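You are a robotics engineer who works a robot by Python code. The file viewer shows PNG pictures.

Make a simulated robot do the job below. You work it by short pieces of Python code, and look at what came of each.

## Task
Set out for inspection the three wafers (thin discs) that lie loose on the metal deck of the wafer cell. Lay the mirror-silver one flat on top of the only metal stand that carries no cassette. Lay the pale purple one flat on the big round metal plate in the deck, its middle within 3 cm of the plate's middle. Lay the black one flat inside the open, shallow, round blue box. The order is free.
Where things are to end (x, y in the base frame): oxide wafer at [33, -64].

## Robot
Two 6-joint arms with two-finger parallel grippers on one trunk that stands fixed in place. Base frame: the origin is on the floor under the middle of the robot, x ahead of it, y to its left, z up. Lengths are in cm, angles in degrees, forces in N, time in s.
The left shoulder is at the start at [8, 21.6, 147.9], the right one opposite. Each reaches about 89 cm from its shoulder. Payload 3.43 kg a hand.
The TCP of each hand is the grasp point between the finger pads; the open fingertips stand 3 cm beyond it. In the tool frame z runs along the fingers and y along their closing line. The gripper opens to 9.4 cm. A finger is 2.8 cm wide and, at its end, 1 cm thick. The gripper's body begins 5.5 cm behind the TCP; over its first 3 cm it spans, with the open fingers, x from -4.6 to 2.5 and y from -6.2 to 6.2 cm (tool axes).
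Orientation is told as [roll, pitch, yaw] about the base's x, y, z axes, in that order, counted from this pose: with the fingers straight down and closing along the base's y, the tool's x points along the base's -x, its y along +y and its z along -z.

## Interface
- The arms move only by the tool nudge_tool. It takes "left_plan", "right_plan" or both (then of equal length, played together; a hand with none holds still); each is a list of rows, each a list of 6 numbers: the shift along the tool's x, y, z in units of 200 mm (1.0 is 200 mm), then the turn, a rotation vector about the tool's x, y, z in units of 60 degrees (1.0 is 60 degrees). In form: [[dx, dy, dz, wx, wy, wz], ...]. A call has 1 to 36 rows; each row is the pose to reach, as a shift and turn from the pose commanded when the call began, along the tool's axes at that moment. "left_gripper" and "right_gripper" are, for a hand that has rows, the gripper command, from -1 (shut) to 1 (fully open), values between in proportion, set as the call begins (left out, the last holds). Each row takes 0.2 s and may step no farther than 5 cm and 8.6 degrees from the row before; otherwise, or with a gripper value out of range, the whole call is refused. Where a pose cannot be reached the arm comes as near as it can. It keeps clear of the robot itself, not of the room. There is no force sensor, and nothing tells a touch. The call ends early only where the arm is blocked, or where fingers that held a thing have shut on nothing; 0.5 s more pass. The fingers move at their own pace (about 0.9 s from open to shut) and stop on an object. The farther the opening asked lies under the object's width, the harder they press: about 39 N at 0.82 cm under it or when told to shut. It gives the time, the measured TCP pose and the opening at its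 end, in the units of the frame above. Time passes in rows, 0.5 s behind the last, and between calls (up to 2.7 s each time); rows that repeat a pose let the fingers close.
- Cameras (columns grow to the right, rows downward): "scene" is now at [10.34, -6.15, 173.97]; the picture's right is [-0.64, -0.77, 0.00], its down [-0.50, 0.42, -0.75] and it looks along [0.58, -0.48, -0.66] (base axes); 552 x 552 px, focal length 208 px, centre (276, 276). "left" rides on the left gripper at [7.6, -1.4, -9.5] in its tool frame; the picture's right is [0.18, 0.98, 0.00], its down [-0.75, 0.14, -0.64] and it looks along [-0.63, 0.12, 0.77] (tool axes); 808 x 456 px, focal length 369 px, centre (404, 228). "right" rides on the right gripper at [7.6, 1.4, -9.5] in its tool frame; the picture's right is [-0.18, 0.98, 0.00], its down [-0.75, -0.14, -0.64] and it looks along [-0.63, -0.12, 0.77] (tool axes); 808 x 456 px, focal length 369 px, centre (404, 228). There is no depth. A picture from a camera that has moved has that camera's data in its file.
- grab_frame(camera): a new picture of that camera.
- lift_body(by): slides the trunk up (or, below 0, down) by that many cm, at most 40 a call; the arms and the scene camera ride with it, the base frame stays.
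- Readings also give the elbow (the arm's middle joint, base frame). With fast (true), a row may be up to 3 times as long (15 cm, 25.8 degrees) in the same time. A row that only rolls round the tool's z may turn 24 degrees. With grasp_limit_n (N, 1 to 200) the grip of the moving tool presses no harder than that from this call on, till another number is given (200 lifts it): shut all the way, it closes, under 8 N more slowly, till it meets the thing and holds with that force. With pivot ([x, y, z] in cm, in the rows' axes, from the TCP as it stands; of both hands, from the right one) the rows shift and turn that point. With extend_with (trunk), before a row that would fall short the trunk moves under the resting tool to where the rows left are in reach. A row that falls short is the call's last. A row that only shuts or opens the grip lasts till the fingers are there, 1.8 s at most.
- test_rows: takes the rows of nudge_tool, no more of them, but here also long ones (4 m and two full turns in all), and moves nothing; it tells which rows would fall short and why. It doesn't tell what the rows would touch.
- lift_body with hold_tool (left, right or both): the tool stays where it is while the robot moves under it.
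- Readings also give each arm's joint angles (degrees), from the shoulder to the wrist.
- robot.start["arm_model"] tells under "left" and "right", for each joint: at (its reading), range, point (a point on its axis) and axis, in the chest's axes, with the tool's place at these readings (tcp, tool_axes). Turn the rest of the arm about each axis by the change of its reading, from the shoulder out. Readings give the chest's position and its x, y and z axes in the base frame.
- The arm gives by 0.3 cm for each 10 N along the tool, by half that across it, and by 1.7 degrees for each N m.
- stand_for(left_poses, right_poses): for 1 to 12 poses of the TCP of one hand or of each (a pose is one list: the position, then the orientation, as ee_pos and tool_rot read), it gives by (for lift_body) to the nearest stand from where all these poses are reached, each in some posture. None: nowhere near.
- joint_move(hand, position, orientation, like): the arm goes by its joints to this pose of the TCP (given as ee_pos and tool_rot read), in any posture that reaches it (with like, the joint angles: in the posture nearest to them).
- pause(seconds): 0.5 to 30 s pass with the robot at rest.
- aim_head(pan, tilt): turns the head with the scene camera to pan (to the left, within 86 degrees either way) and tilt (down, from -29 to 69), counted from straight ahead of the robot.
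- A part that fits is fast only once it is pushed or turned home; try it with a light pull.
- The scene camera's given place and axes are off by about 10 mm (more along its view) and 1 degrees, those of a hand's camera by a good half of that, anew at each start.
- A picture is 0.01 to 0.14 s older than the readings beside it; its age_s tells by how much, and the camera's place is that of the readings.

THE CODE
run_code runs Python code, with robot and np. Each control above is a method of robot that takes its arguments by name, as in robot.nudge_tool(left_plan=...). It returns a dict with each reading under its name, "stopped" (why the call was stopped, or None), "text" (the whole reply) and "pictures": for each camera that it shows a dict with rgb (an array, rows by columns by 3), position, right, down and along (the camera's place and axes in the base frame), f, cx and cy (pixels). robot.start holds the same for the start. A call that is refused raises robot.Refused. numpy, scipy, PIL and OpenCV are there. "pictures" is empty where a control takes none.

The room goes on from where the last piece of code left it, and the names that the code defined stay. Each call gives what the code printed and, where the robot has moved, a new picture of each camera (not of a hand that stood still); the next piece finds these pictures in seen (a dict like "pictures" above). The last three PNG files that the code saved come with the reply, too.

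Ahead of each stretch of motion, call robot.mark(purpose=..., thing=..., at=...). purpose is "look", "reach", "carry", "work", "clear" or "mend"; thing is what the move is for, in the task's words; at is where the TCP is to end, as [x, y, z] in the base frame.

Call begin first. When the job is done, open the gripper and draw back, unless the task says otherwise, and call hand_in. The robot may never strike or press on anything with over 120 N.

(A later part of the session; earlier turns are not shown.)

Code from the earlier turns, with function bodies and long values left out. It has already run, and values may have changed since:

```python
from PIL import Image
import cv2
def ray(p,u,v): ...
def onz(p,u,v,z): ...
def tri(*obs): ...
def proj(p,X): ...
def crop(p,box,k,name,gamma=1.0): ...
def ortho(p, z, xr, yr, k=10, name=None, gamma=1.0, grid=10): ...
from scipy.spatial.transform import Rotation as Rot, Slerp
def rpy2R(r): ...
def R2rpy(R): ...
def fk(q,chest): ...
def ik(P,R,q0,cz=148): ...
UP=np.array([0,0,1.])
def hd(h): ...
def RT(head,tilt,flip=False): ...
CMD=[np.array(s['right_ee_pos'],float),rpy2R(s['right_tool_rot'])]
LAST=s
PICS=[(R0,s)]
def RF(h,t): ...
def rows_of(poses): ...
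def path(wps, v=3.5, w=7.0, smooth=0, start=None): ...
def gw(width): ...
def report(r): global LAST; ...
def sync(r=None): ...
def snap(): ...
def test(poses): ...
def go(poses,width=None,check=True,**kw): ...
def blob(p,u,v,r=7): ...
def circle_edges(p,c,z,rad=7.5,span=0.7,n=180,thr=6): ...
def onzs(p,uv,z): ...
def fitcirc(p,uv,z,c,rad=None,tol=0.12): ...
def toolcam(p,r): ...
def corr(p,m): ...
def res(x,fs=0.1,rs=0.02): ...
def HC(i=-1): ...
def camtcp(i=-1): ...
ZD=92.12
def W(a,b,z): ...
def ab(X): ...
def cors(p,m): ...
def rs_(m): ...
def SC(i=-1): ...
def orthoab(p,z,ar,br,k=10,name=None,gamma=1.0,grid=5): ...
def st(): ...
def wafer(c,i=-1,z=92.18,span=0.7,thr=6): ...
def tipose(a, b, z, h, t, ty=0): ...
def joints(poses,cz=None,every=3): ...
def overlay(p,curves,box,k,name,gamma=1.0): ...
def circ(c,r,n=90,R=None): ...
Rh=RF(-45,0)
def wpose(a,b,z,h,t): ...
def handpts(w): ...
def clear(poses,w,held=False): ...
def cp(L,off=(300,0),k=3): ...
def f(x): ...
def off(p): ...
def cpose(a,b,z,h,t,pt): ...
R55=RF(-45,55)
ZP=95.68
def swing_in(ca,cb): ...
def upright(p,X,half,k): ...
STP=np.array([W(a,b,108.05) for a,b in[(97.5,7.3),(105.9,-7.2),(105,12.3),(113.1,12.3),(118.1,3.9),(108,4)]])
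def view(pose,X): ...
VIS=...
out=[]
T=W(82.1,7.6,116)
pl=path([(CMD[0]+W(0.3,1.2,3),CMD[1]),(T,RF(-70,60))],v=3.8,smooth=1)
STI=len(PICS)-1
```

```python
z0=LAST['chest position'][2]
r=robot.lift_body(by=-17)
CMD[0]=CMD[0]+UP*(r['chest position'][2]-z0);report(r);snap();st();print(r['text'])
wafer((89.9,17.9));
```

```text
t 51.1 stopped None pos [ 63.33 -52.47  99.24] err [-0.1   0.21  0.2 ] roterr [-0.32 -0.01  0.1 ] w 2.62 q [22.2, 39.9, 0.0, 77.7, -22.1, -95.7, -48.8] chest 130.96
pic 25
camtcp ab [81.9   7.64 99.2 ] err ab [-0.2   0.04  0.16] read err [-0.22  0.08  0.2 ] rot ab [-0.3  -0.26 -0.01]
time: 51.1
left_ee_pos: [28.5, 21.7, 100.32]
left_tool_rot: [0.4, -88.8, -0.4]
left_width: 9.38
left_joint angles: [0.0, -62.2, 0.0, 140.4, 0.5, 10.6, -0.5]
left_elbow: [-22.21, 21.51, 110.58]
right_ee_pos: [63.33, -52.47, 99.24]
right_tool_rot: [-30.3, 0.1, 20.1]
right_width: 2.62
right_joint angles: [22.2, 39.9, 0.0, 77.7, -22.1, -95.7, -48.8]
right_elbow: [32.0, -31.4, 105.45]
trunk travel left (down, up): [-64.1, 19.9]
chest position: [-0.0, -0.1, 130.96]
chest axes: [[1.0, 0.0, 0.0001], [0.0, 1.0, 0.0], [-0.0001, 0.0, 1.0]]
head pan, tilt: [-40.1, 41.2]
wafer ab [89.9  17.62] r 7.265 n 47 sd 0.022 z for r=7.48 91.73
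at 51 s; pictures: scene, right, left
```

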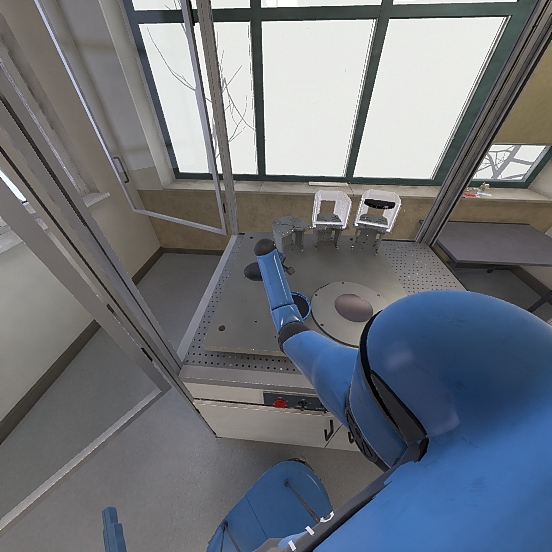

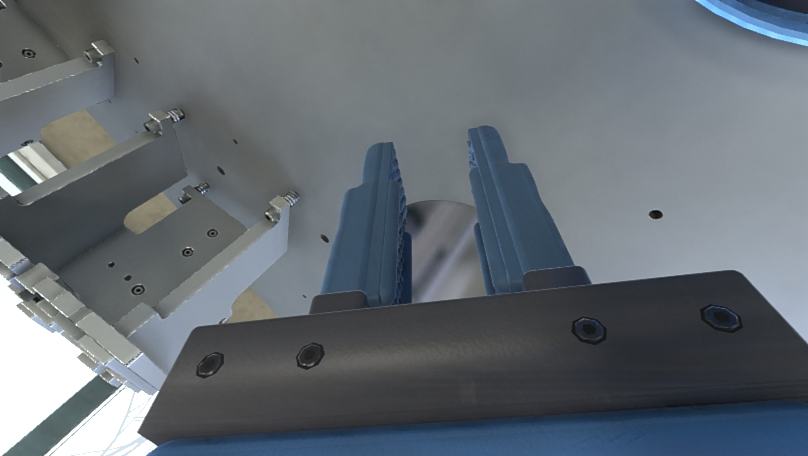

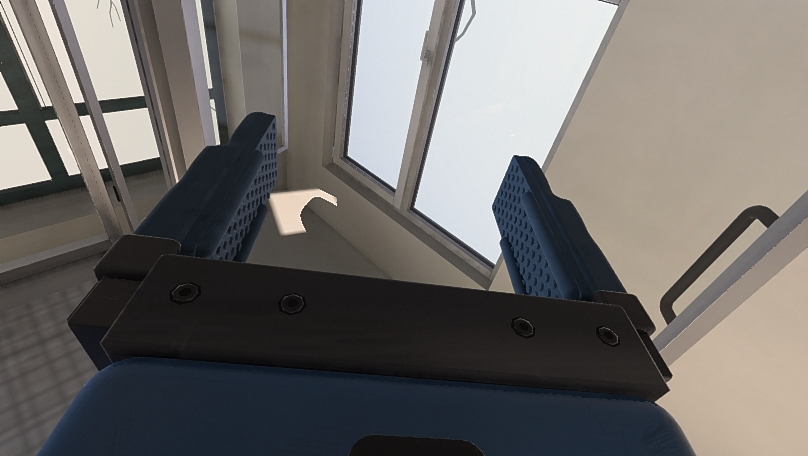

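```python
CMD[0]=CMD[0]+W(-0.12,0.03,0.08)
T=W(91.1,17.9,96.1)
pl=path([(W(89.8,16.8,98.3),RF(-47,55)),(W(91.1,17.9,96.5),R55)],v=3,smooth=1)+[(T,R55)]
r=go(pl);st();wafer((89.9,17.9));
```

```text
8 every row is in reach
t 53.2 stopped None pos [ 76.98 -51.6   95.98] err [-0.09  0.16 -0.12] roterr [-0.28  0.28  0.2 ] w 2.62 q [19.7, 57.7, 0.0, 35.8, -16.2, -62.2, -61.3] chest 130.96
pic 26
camtcp ab [90.95 17.84 96.14] err ab [-0.15 -0.06  0.04] read err [-0.18  0.05 -0.12] rot ab [-0.26  0.15  0.21]
wafer ab [89.95 17.87] r 7.498 n 75 sd 0.012 z for r=7.48 92.21
at 53 s; pictures: scene, right
```

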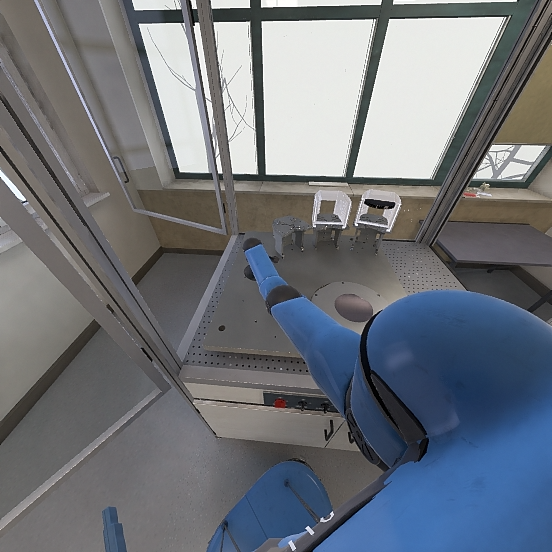

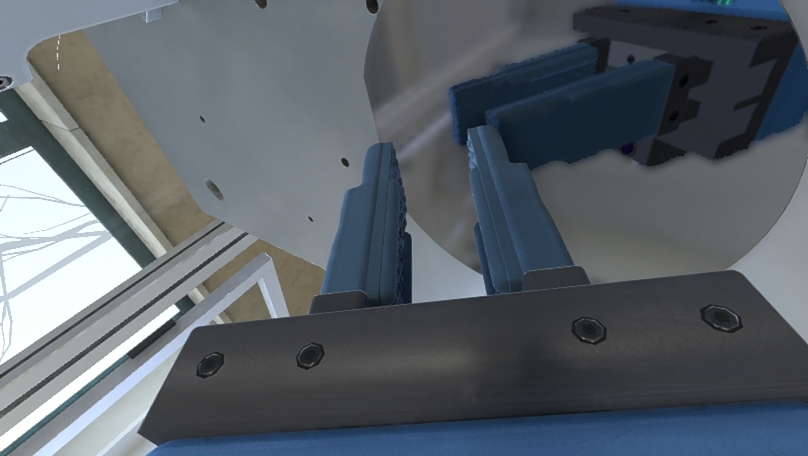

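```python
robot.mark(purpose='work',thing='mirror-silver wafer',at=list(W(51.4,18,ZP)))
pl=[(W(91.25,17.9,ZP),R55)]
pl+=path([(W(76,18.9,ZP),R55),(W(64,18.9,ZP),R55),(W(52.2,18.1,ZP),R55)],v=1.9,smooth=1,start=pl[-1])
r=go(pl);st()
orthoab(HC(),92.2,(38,68),(5,35),30,'b.png',1.0);xs,_=wafer((51.2,18.1),span=1.0,thr=4);
```

```text
24 every row is in reach
t 58.4 stopped None pos [ 49.58 -23.98  95.74] err [-0.13  0.13  0.06] roterr [-0.42 -0.42  0.1 ] w 2.53 q [-10.3, 5.2, 0.0, 124.3, -29.7, -105.1, -49.0] chest 130.95
pic 27
camtcp ab [52.01 18.14 95.91] err ab [-0.19  0.04  0.23] read err [-0.19  0.    0.06] rot ab [-0.03 -0.62  0.04]
wafer ab [51.37 18.18] r 7.525 n 60 sd 0.018 z for r=7.48 92.25
at 58 s; pictures: scene, right, b.png
```

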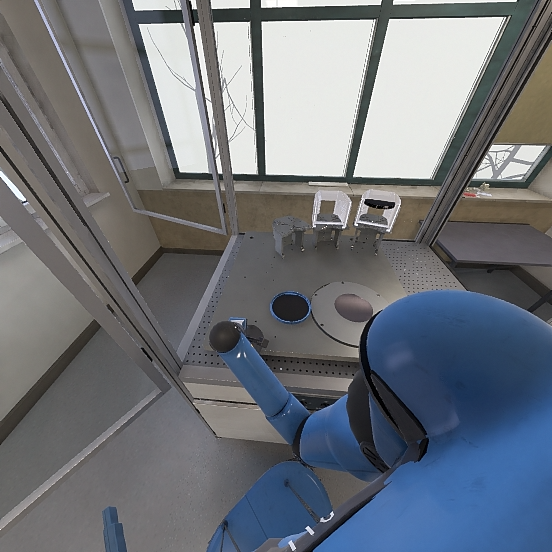

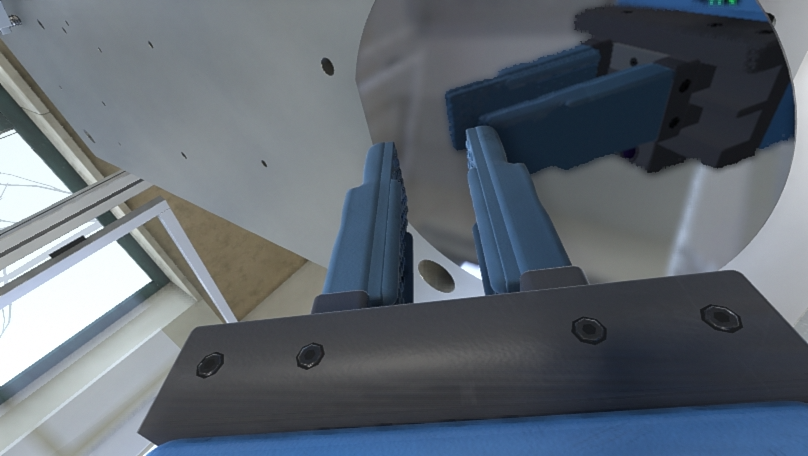

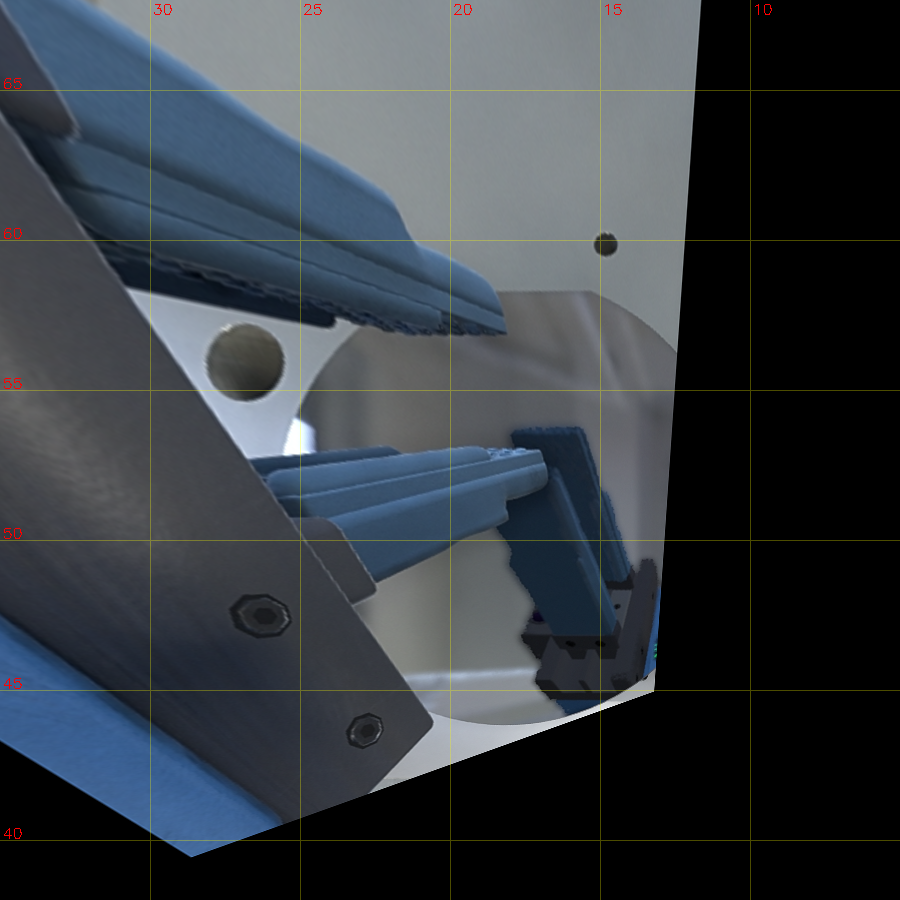

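```python
keep=list(CMD);first=(W(51.65,18.1,ZP),R55)
CMD[0],CMD[1]=first
pl=[first]+swing_in(50.85,18.2)
CMD[0],CMD[1]=keep
robot.mark(purpose='reach',thing='mirror-silver wafer',at=list(pl[-1][0]))
r=go(pl);st()
overlay(HC(),[(circ(W(50.82,18.17,92.2),7.5,40),(255,0,0))],(340,0,640,300),4,'a.png',.7)
orthoab(SC(),ZD,(30,80),(-10,35),22,'b.png',.8);
```

```text
[[52.31 51.83 50.7  49.13 47.49 45.85 44.29 43.01 42.03 41.57 41.93 43.2
  45.07 46.59 47.45]
 [93.18 93.83 94.26 94.42 94.47 94.53 94.49 94.05 93.28 92.33 91.42 91.03
  91.03 91.04 91.05]]
[[51.45 50.98 49.9  48.39 46.82 45.25 43.78 42.6  41.74 41.41 41.88 43.2
  45.07 46.59 47.45]
 [92.57 93.2  93.58 93.68 93.66 93.67 93.57 93.08 92.27 91.29 90.38 89.98
  89.98 89.99 90.  ]]
clear [0.4 1.  1.4 1.5 7.1 7.1 7.  6.5 5.7 4.7 3.8 2.7 2.5 2.5 2.5]
16 every row is in reach
t 62.1 stopped None pos [ 44.14 -18.44  92.11] err [-0.16  0.12 -0.24] roterr [-0.28  0.   -0.2 ] w 2.63 q [-39.4, -11.8, 0.0, 103.9, -90.0, -84.6, -2.3] chest 130.96
pic 28
camtcp ab [44.09 18.23 92.3 ] err ab [-0.36  0.03 -0.05] read err [-0.2  -0.03 -0.24] rot ab [-0.03 -0.26 -0.23]
at 62 s; pictures: scene, right, a.png, b.png
```

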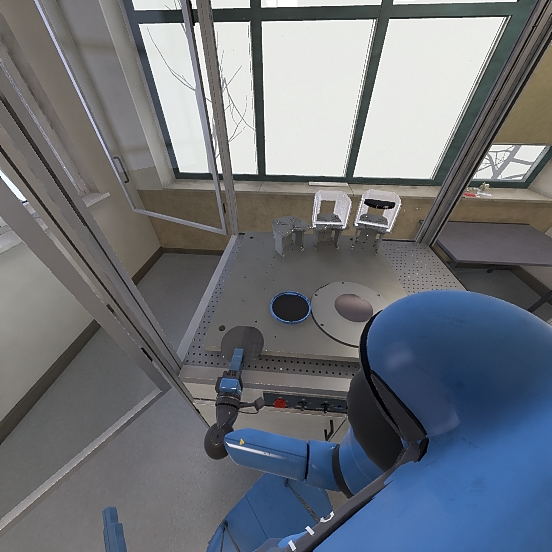

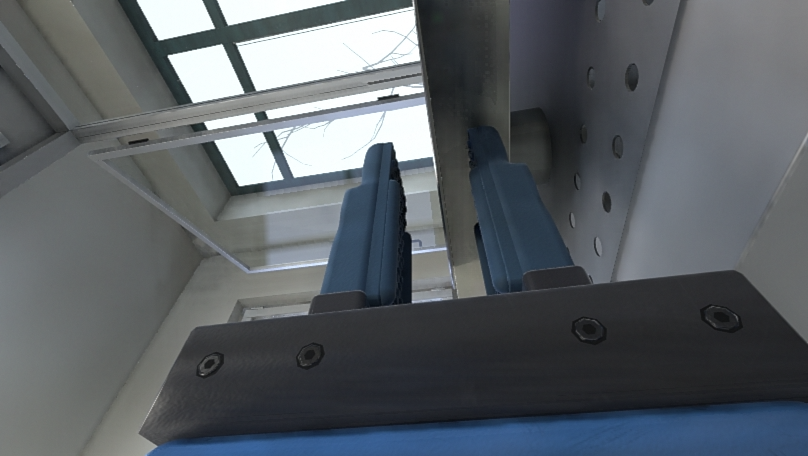

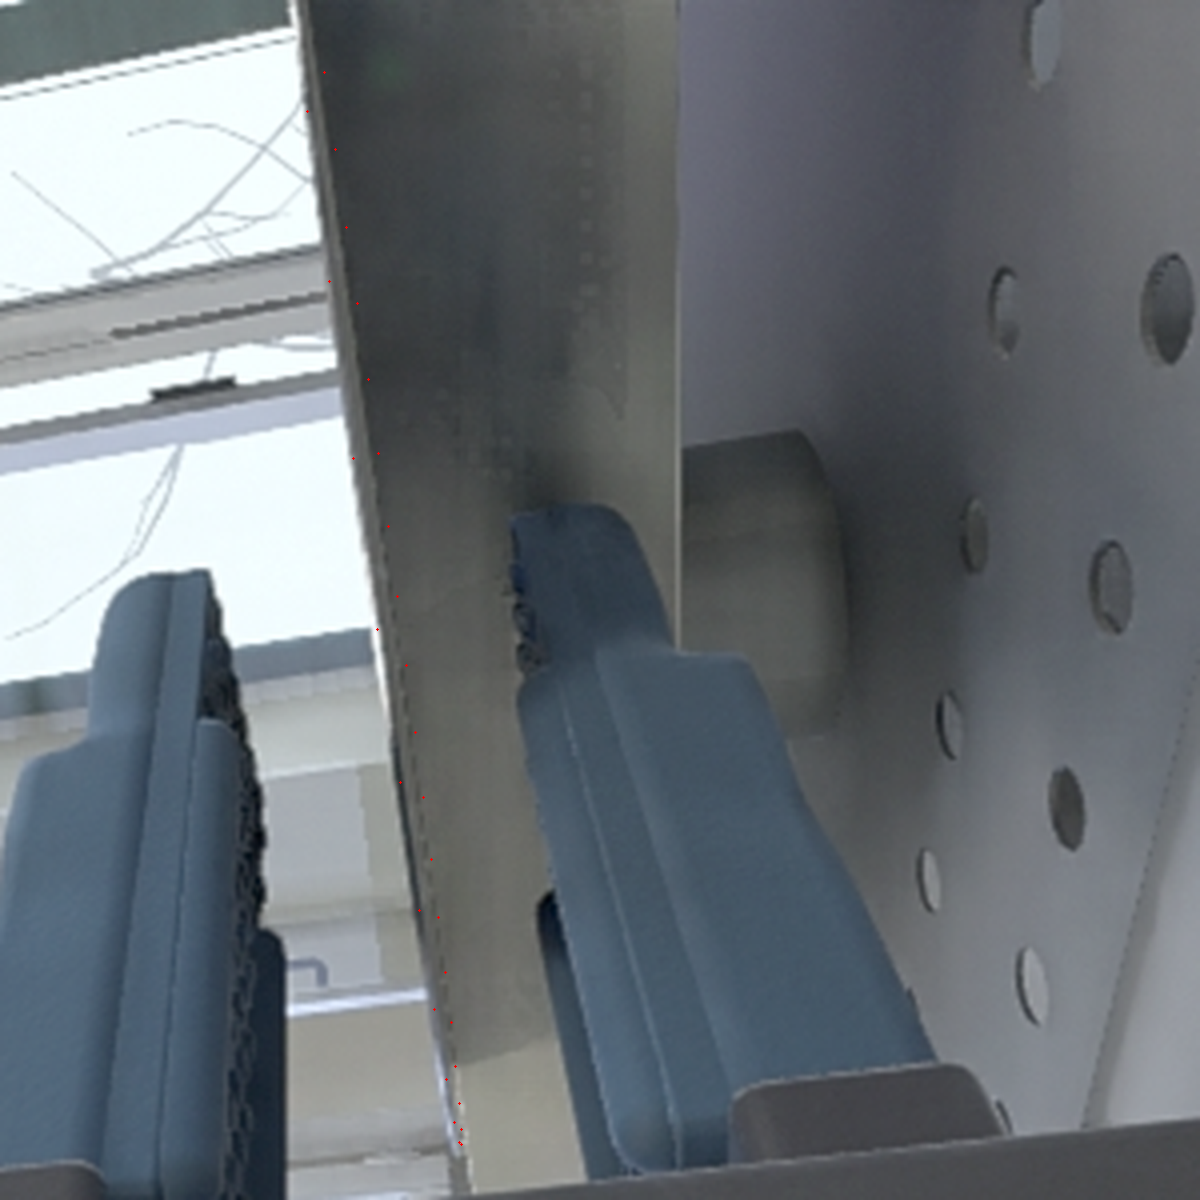

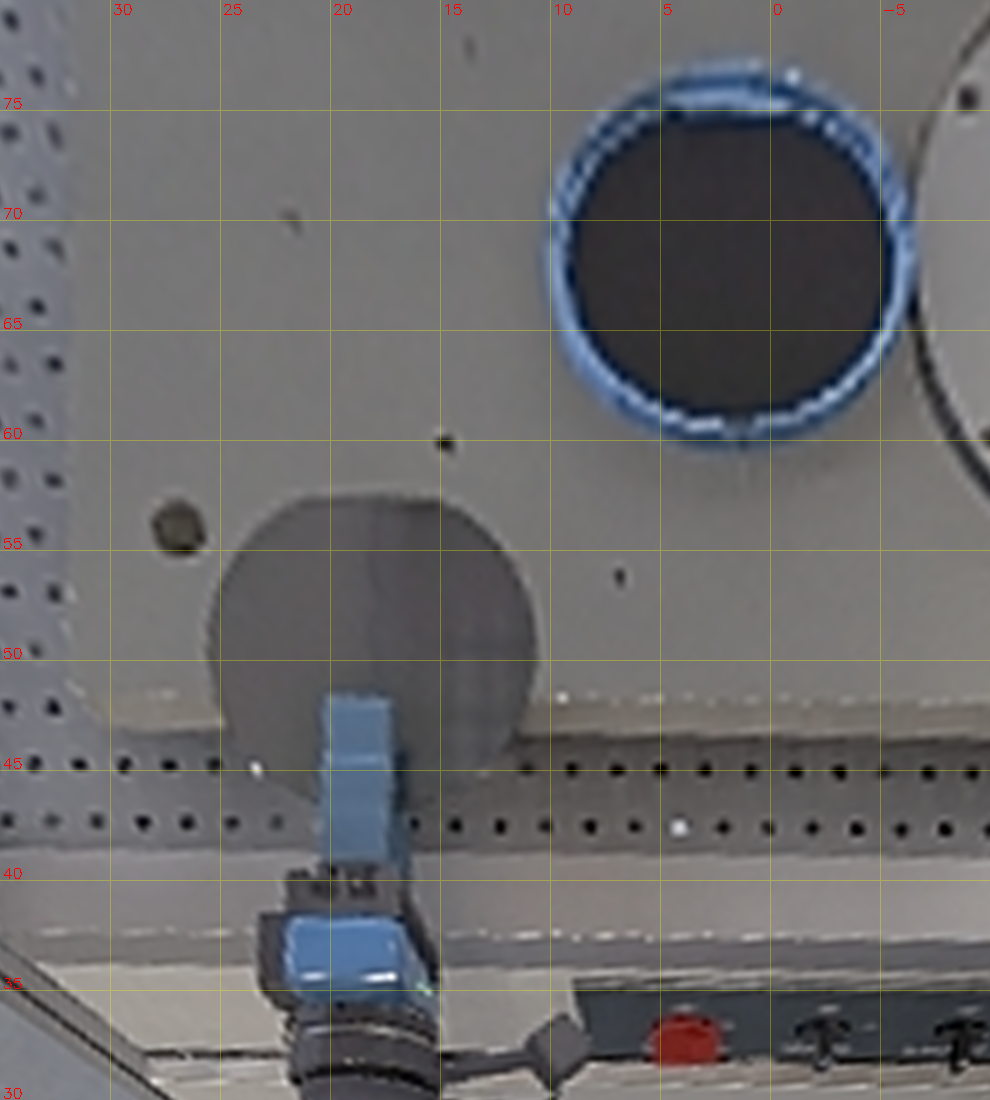

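```python
r=go([(CMD[0]+W(0.1,0,0.03),Rh)],width=0);st()
assert 0.2<r['right_width']<0.7
WC=np.array([0.05,0,6.5])
CMD[0]=CMD[0]+W(-0.2,0,-0.03)
SA=hd(-11.5);TA=hd(78.5)
def SW(s_,t_,z):return SA*s_+TA*(t_-56.2)+UP*z
def sw(X):X=np.array(X);return np.stack([X@SA,X@TA+56.2,X[...,2]],-1)
def spose(s_,t_,z,h,t):
    R=Rot.from_rotvec(TA*np.radians(t)).as_matrix()@RF(h,0);return (SW(s_,t_,z)-R@WC,R)
HS=-27
pl=path([wpose(51.1,18,96,-45,2),wpose(62,16,105,-45,9),wpose(88,8,115,-36,12),spose(94,0,115.5,HS,12)],v=3.3,smooth=1.5)
clear(pl,.4,True);joints(pl);test(pl)
fin=[spose(96.2,0,112,HS,12),spose(96.2,0,109.9,HS,12)]
joints(pl[-1:]+fin,every=1);joints(pl[-1:]+fin,127,every=1);test(pl+fin)
```

```text
1 every row is in reach
t 63.3 stopped None pos [ 44.33 -18.4   92.14] err [-0.04  0.23 -0.24] roterr [-0.35  0.07  0.  ] w 0.67 q [-39.0, -11.9, 0.0, 103.9, -90.0, -84.1, -2.2] chest 130.95
pic 29
camtcp ab [44.31 18.16 92.16] err ab [-0.24 -0.04 -0.22] read err [-0.19  0.14 -0.24] rot ab [-0.19 -0.29 -0.07]
clear [[ 5.1  2.4  4.8  6.5  8.7  7.2  8.9 10.3 11.5 12.7 13.9 15.1 16.2 17.4
  18.4 19.  19.3 19.3 19.3 19.3 19.3 19.4 19.4]
 [ 1.4  3.3  5.4  7.2  9.  10.6 12.  13.2 14.3 15.4 16.4 17.5 18.6 19.6
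  20.5 21.1 21.4 21.5 21.5 21.6 21.7 21.7 21.7]]
0 [-39. -12.   0. 108. -89. -84.  -6.] 0.0 elbow ab [ 21. -14.  95.] wrist ab [24. 18. 94.]
3 [-28. -11.   0. 121. -79. -76. -23.] 0.0 elbow ab [ 20. -12.  95.] wrist ab [ 29.  17. 103.]
6 [-12.  -4.   0. 128. -62. -69. -43.] 0.0 elbow ab [22. -9. 95.] wrist ab [ 37.  15. 110.]
9 [  5.   4.   0. 128. -42. -62. -60.] 0.0 elbow ab [26. -6. 95.] wrist ab [ 46.  11. 114.]
12 [ 18.  15.   0. 122. -23. -61. -74.] 0.0 elbow ab [33. -4. 97.] wrist ab [ 54.   7. 117.]
15 [ 28.  27.   0. 109.  -9. -58. -84.] 0.0 elbow ab [ 40.  -4. 100.] wrist ab [ 64.   4. 120.]
18 [ 34.  39.   0.  88.   4. -48. -95.] 0.0 elbow ab [ 46.  -5. 105.] wrist ab [ 73.   0. 121.]
21 [  38.   53.    0.   59.   18.  -35. -110.] 0.0 elbow ab [ 52.  -6. 112.] wrist ab [ 83.  -2. 121.]
22 [  39.   57.    0.   52.   22.  -32. -114.] 0.0 elbow ab [ 53.  -6. 114.] wrist ab [ 84.  -3. 121.]
23 every row is in reach
0 [  39.   57.    0.   52.   22.  -32. -114.] 0.0 elbow ab [ 53.  -6. 114.] wrist ab [ 84.  -3. 121.]
1 [  38.   61.    0.   36.   29.  -22. -123.] 0.0 elbow ab [ 54.  -6. 117.] wrist ab [ 86.  -2. 117.]
2 [  38.   61.    0.   32.   35.  -19. -129.] 0.0 elbow ab [ 54.  -6. 117.] wrist ab [ 86.  -2. 115.]
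0 [  39.   59.    0.   55.   19.  -37. -111.] 0.0 elbow ab [ 54.  -6. 112.] wrist ab [ 84.  -3. 121.]
1 [  38.   62.    0.   41.   23.  -27. -116.] 0.0 elbow ab [ 55.  -6. 113.] wrist ab [ 86.  -2. 117.]
2 [  38.   62.    0.   39.   26.  -25. -119.] 0.0 elbow ab [ 54.  -6. 113.] wrist ab [ 86.  -2. 115.]
25 every row is in reach
at 63 s; pictures: scene, right
```

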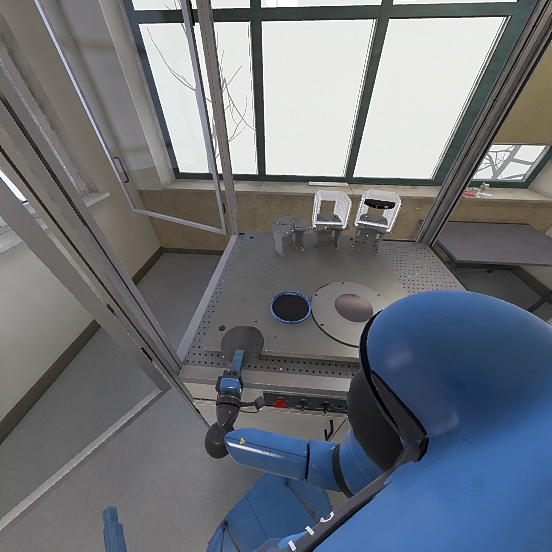

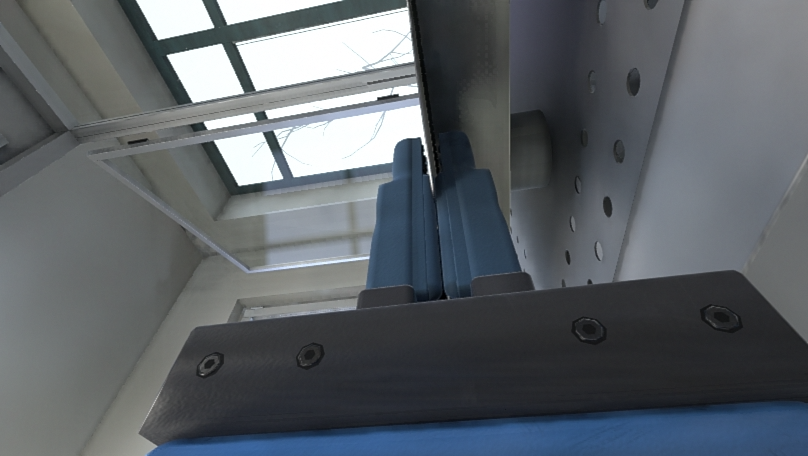

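```python
g=robot.grab_frame(camera='right');print(g['text'])
ims=[Image.fromarray((255*(p['rgb']/255.)**.6).astype(np.uint8)).crop((390,100,490,320)).resize((500,1100),Image.LANCZOS) for p in(PICS[19][0],PICS[29][0],g['pictures']['right'])]
Image.fromarray(np.hstack(ims)).save('a.png')
```

```text
taken
at 63 s; pictures: a.png
```

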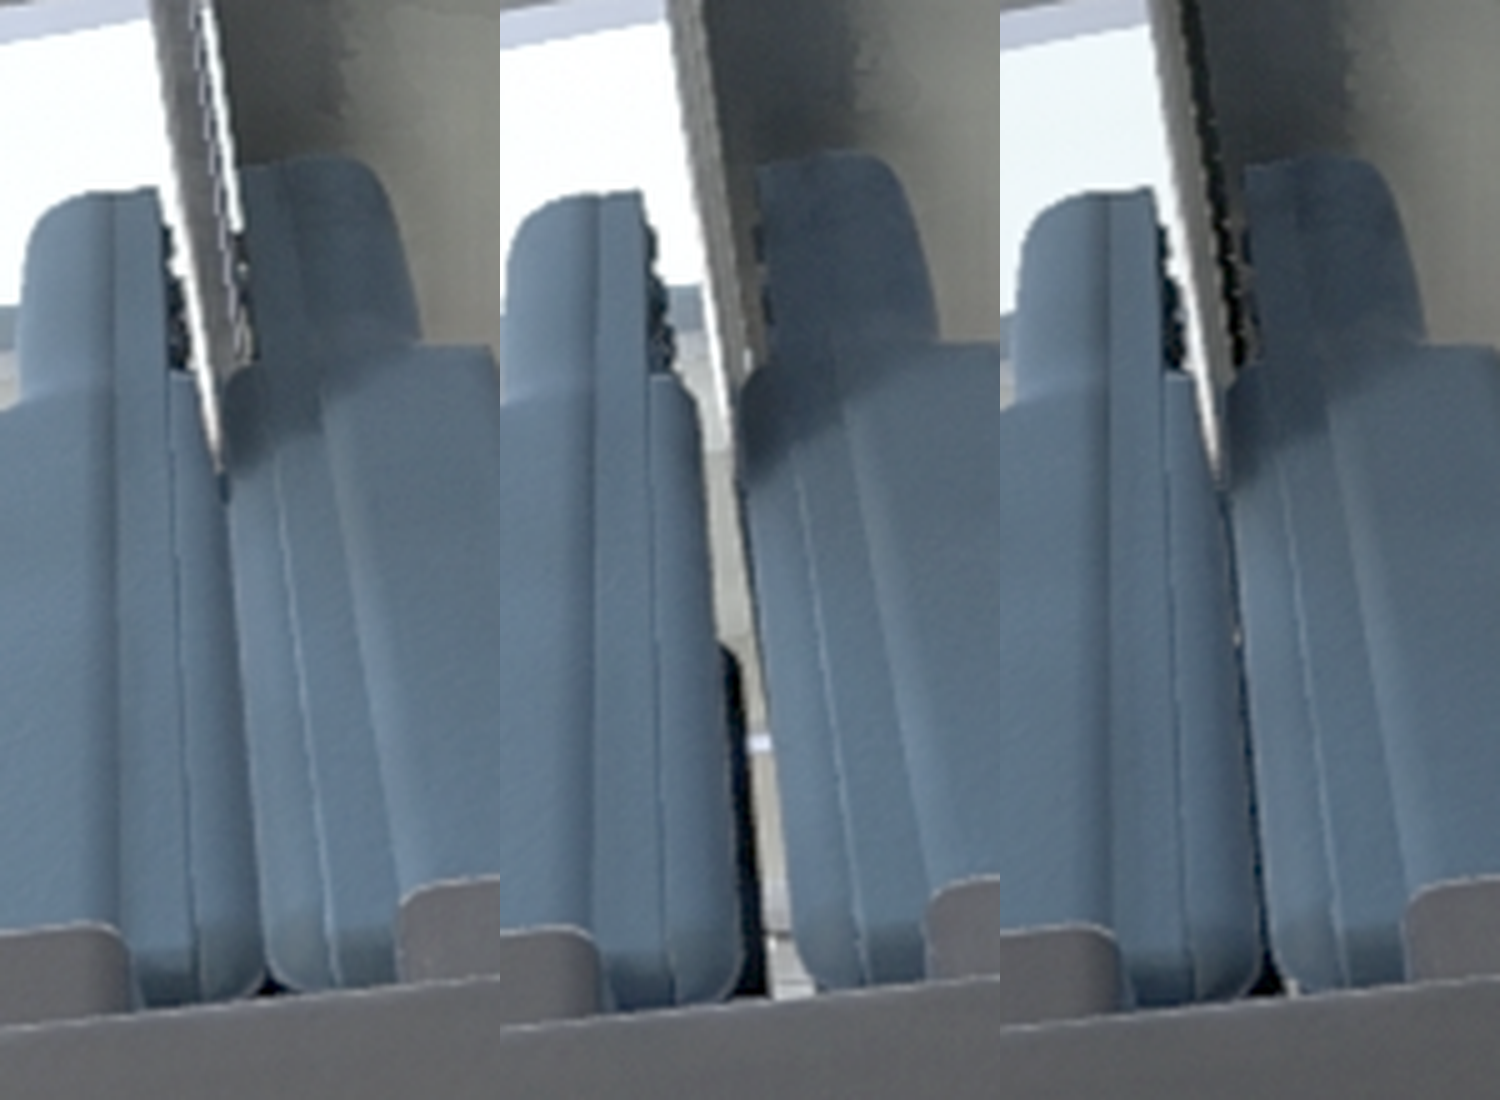

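```python
robot.mark(purpose='carry',thing='mirror-silver wafer',at=list(fin[-1][0]))
p0=(CMD[0]+UP*0.3,CMD[1])
pl=[p0]+path([wpose(51.1,18,96,-45,2),wpose(62,16,105,-45,9),wpose(88,8,115,-36,12),spose(94,0,115.5,HS,12)],v=3.3,smooth=1.5,start=p0)
r=go(pl);st()
def orthos(p,z,sr,tr,k=10,name=None,gamma=1.0,grid=2):
    q=dict(p);q['position']=sw(p['position'])
    for key in('right','down','along'):q[key]=sw(p[key])-[0,56.2,0]
    return ortho(q,z,sr,tr,k,name,gamma,grid)
Image.fromarray(np.hstack([orthos(HC(i),109.35,(82,104),(-11,11),36,None,.8) for i in(STI,-1)])).save('a.png')
Image.fromarray(upright(HC(),SW(94,0,109),11,60)).save('b.png');print(sw(HC()['position']),sw(HC(STI)['position']))
P,R=camtcp();overlay(SC(),[(circ(P+R@WC,7.5,40,R),(255,0,0))],(255,180,335,260),12,'c.png',.8)
```

```text
24 every row is in reach
t 68.7 stopped None pos [ 75.3  -70.62 116.81] err [0.03 0.22 0.01] roterr [-0.32  0.07 -0.22] w 0.44 q [38.8, 56.7, 0.0, 52.5, 20.6, -32.5, -113.4] chest 130.95
pic 30
camtcp ab [103.34   3.25 117.02] err ab [0.02 0.11 0.22] read err [-0.14  0.18  0.01] rot ab [-0.22 -0.18 -0.36]
[ 76.7   -2.75 119.06] [ 63.25  17.96 124.37]
at 69 s; pictures: scene, right, a.png, b.png, c.png
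```

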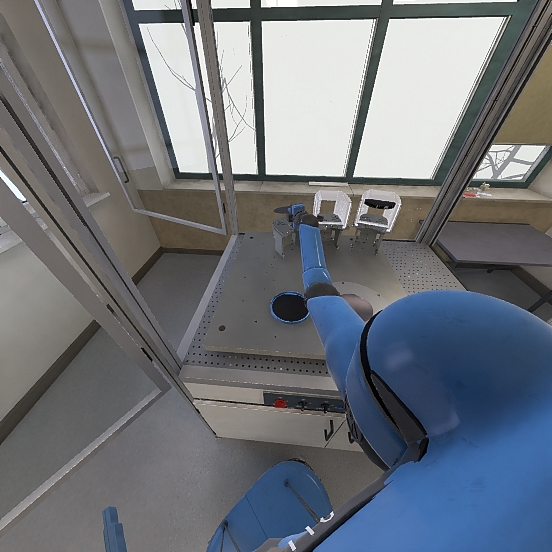

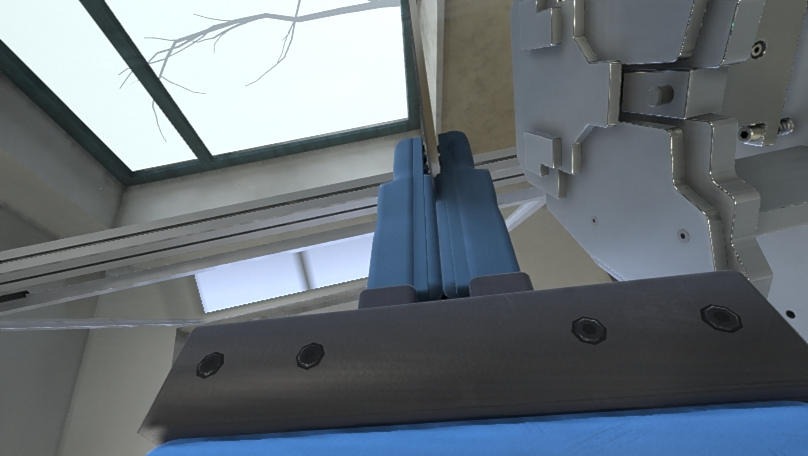

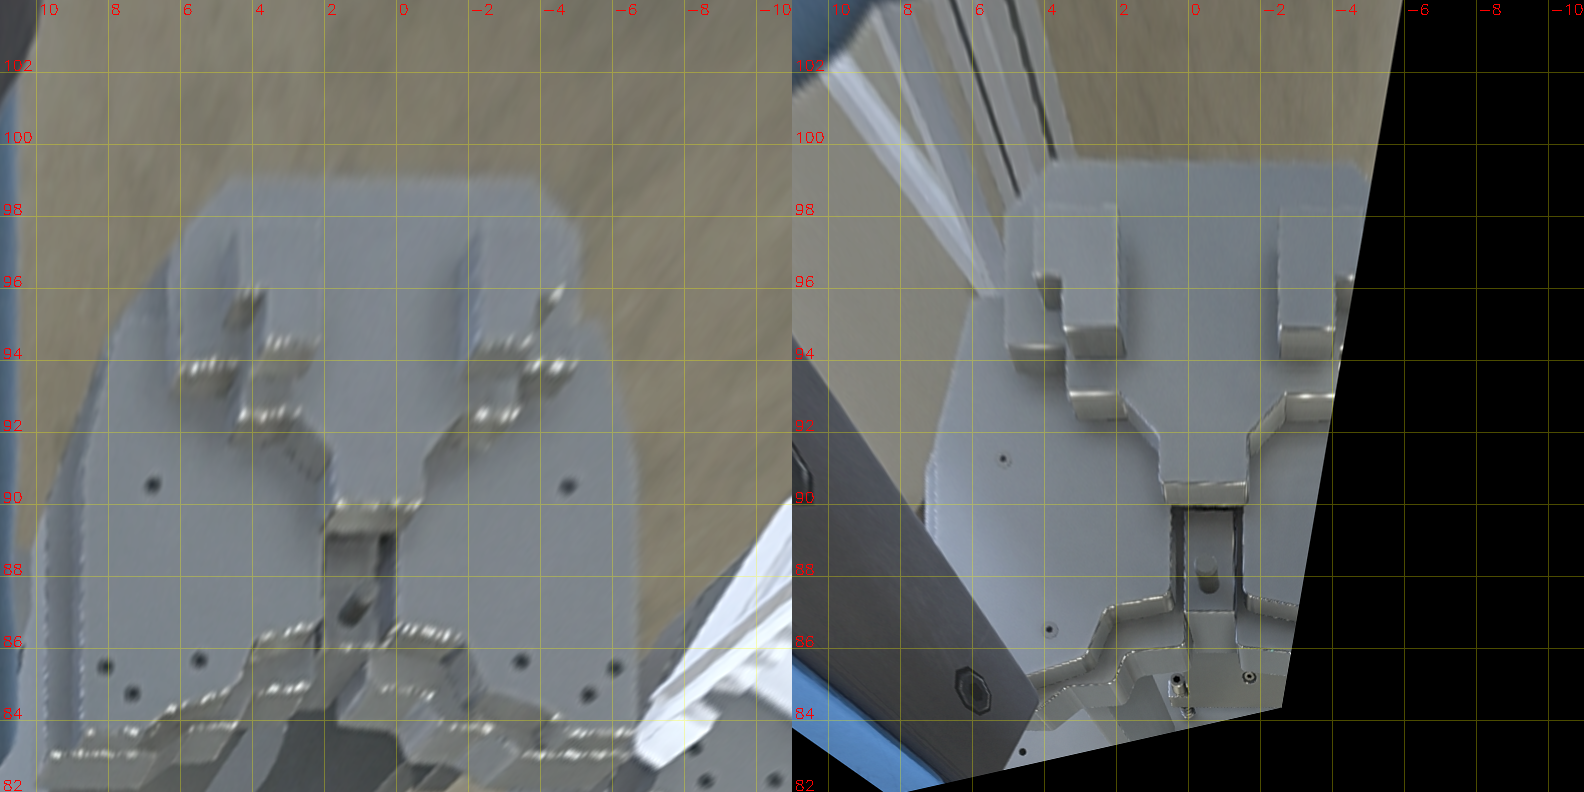

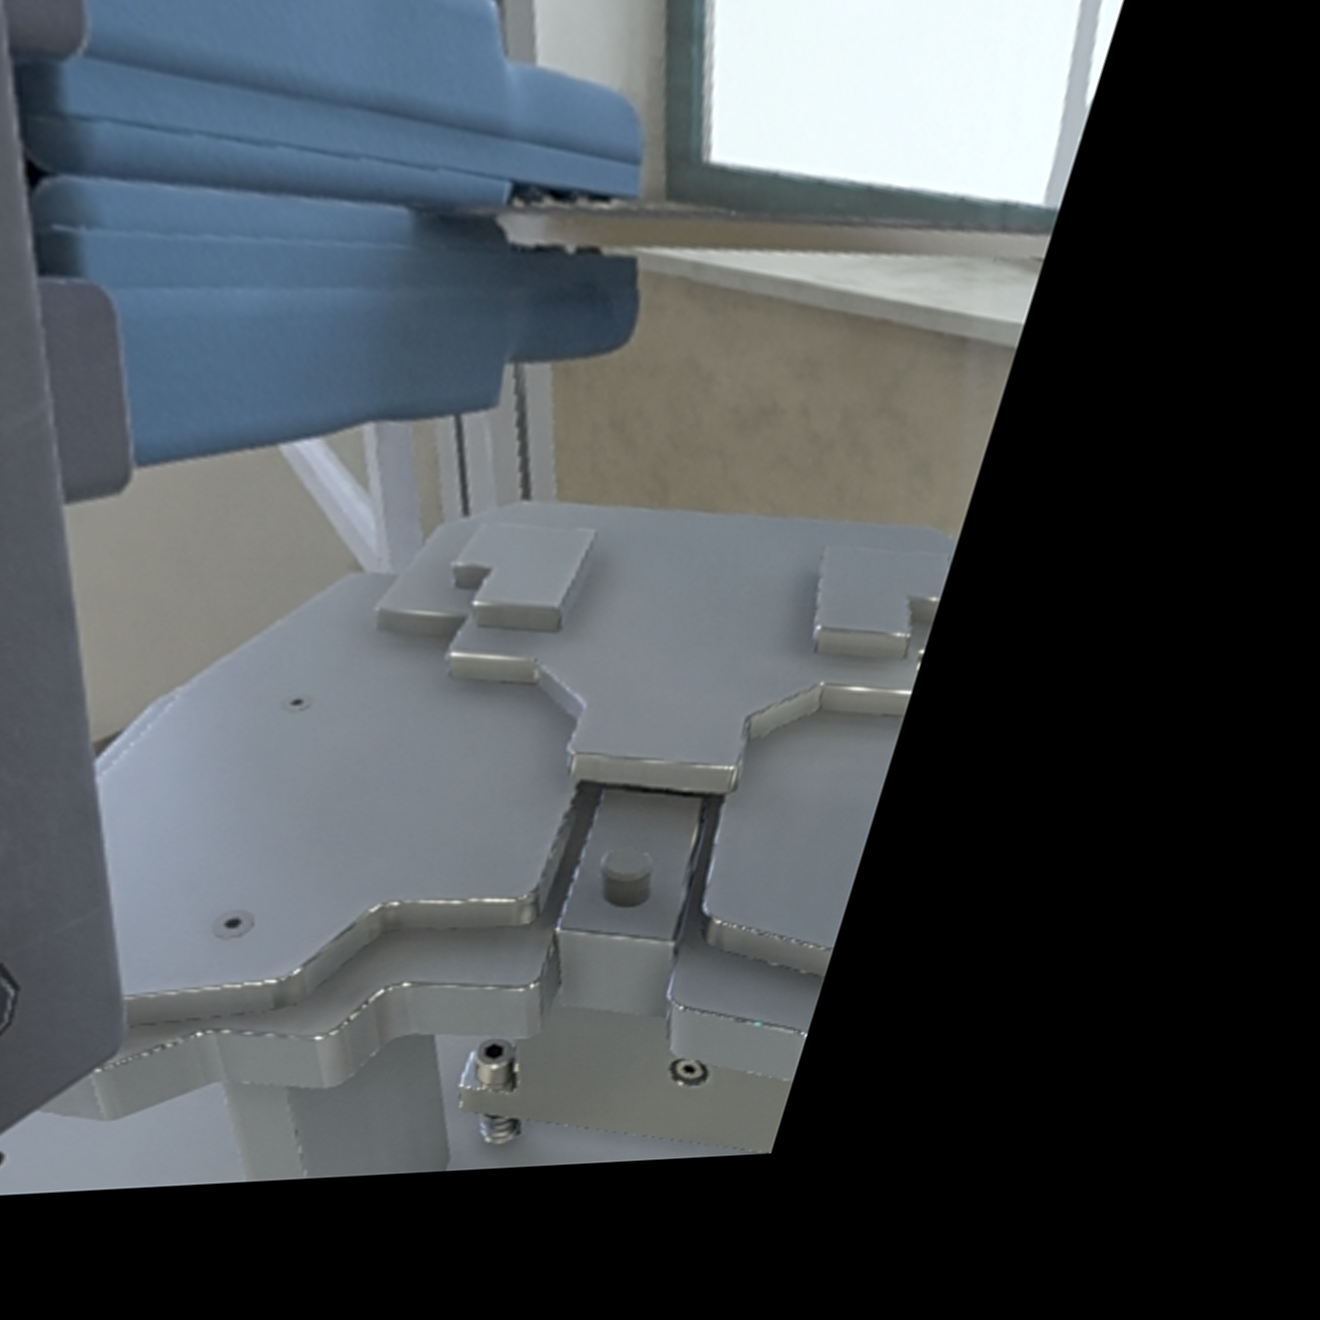

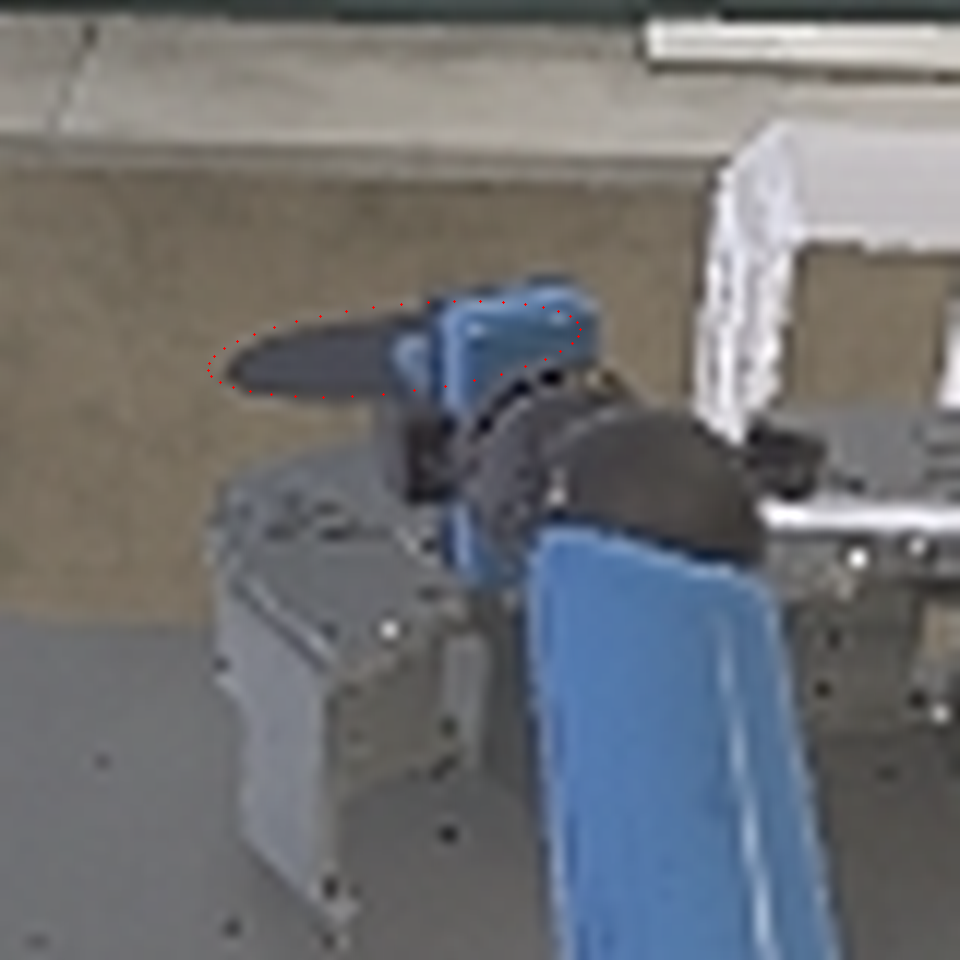

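```python
pA,pB=HC(STI),HC(30)
def o2p(p,u,v,z=109.35):return proj(p,SW(104-v/36,11-u/36,z))
for nm,a_,b_ in[('Lblock in',(318,343),(325,327)),('Lblock out',(264,343),(272,327)),('Rblock in',(480,342),(488,327)),('Rblock out',(534,342),(543,327)),('tongueL',(335,503),(371,482)),('tongueR',(421,503),(455,483)),('hole',(153,485),(211,459)),('hole2',(199,660),(258,630)),('backL',(232,178),(266,159))]:
    X,e=tri((pA,*o2p(pA,*a_)),(pB,*o2p(pB,*b_)));print(nm,sw(X),np.round(e,2))
Image.fromarray(np.hstack([orthos(HC(i),107.85,(78,96),(-13,11),33,None,.8,1) for i in(STI,30)])).save('a.png')
# cassette's near-left edge: bottom and top
Image.fromarray(upright(pA,W(107,-8,112),9,60)).save('b.png')
# the hand seen from above at the pinch (picture 8)
orthoab(SC(8),92.2,(24,50),(4,28),40,'c.png',.7,grid=2);print(ab(camtcp(8)[0]))
```

```text
Lblock in [ 94.91   1.98 109.25] [0.1 0.1]
Lblock out [ 94.96   3.47 109.22] [0.09 0.09]
Rblock in [ 94.91  -2.56 109.25] [0.09 0.09]
Rblock out [ 94.93  -4.09 109.24] [0.09 0.09]
tongueL [ 91.42   0.9  108.67] [0.09 0.09]
tongueR [ 91.38  -1.58 108.69] [0.09 0.09]
hole [ 92.65   5.91 108.3 ] [0.1 0.1]
hole2 [ 87.48   4.51 108.24] [0.09 0.09]
backL [100.74   3.94 108.75] [0.1 0.1]
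[44.15 18.   92.21]
at 69 s; pictures: a.png, b.png, c.png
```

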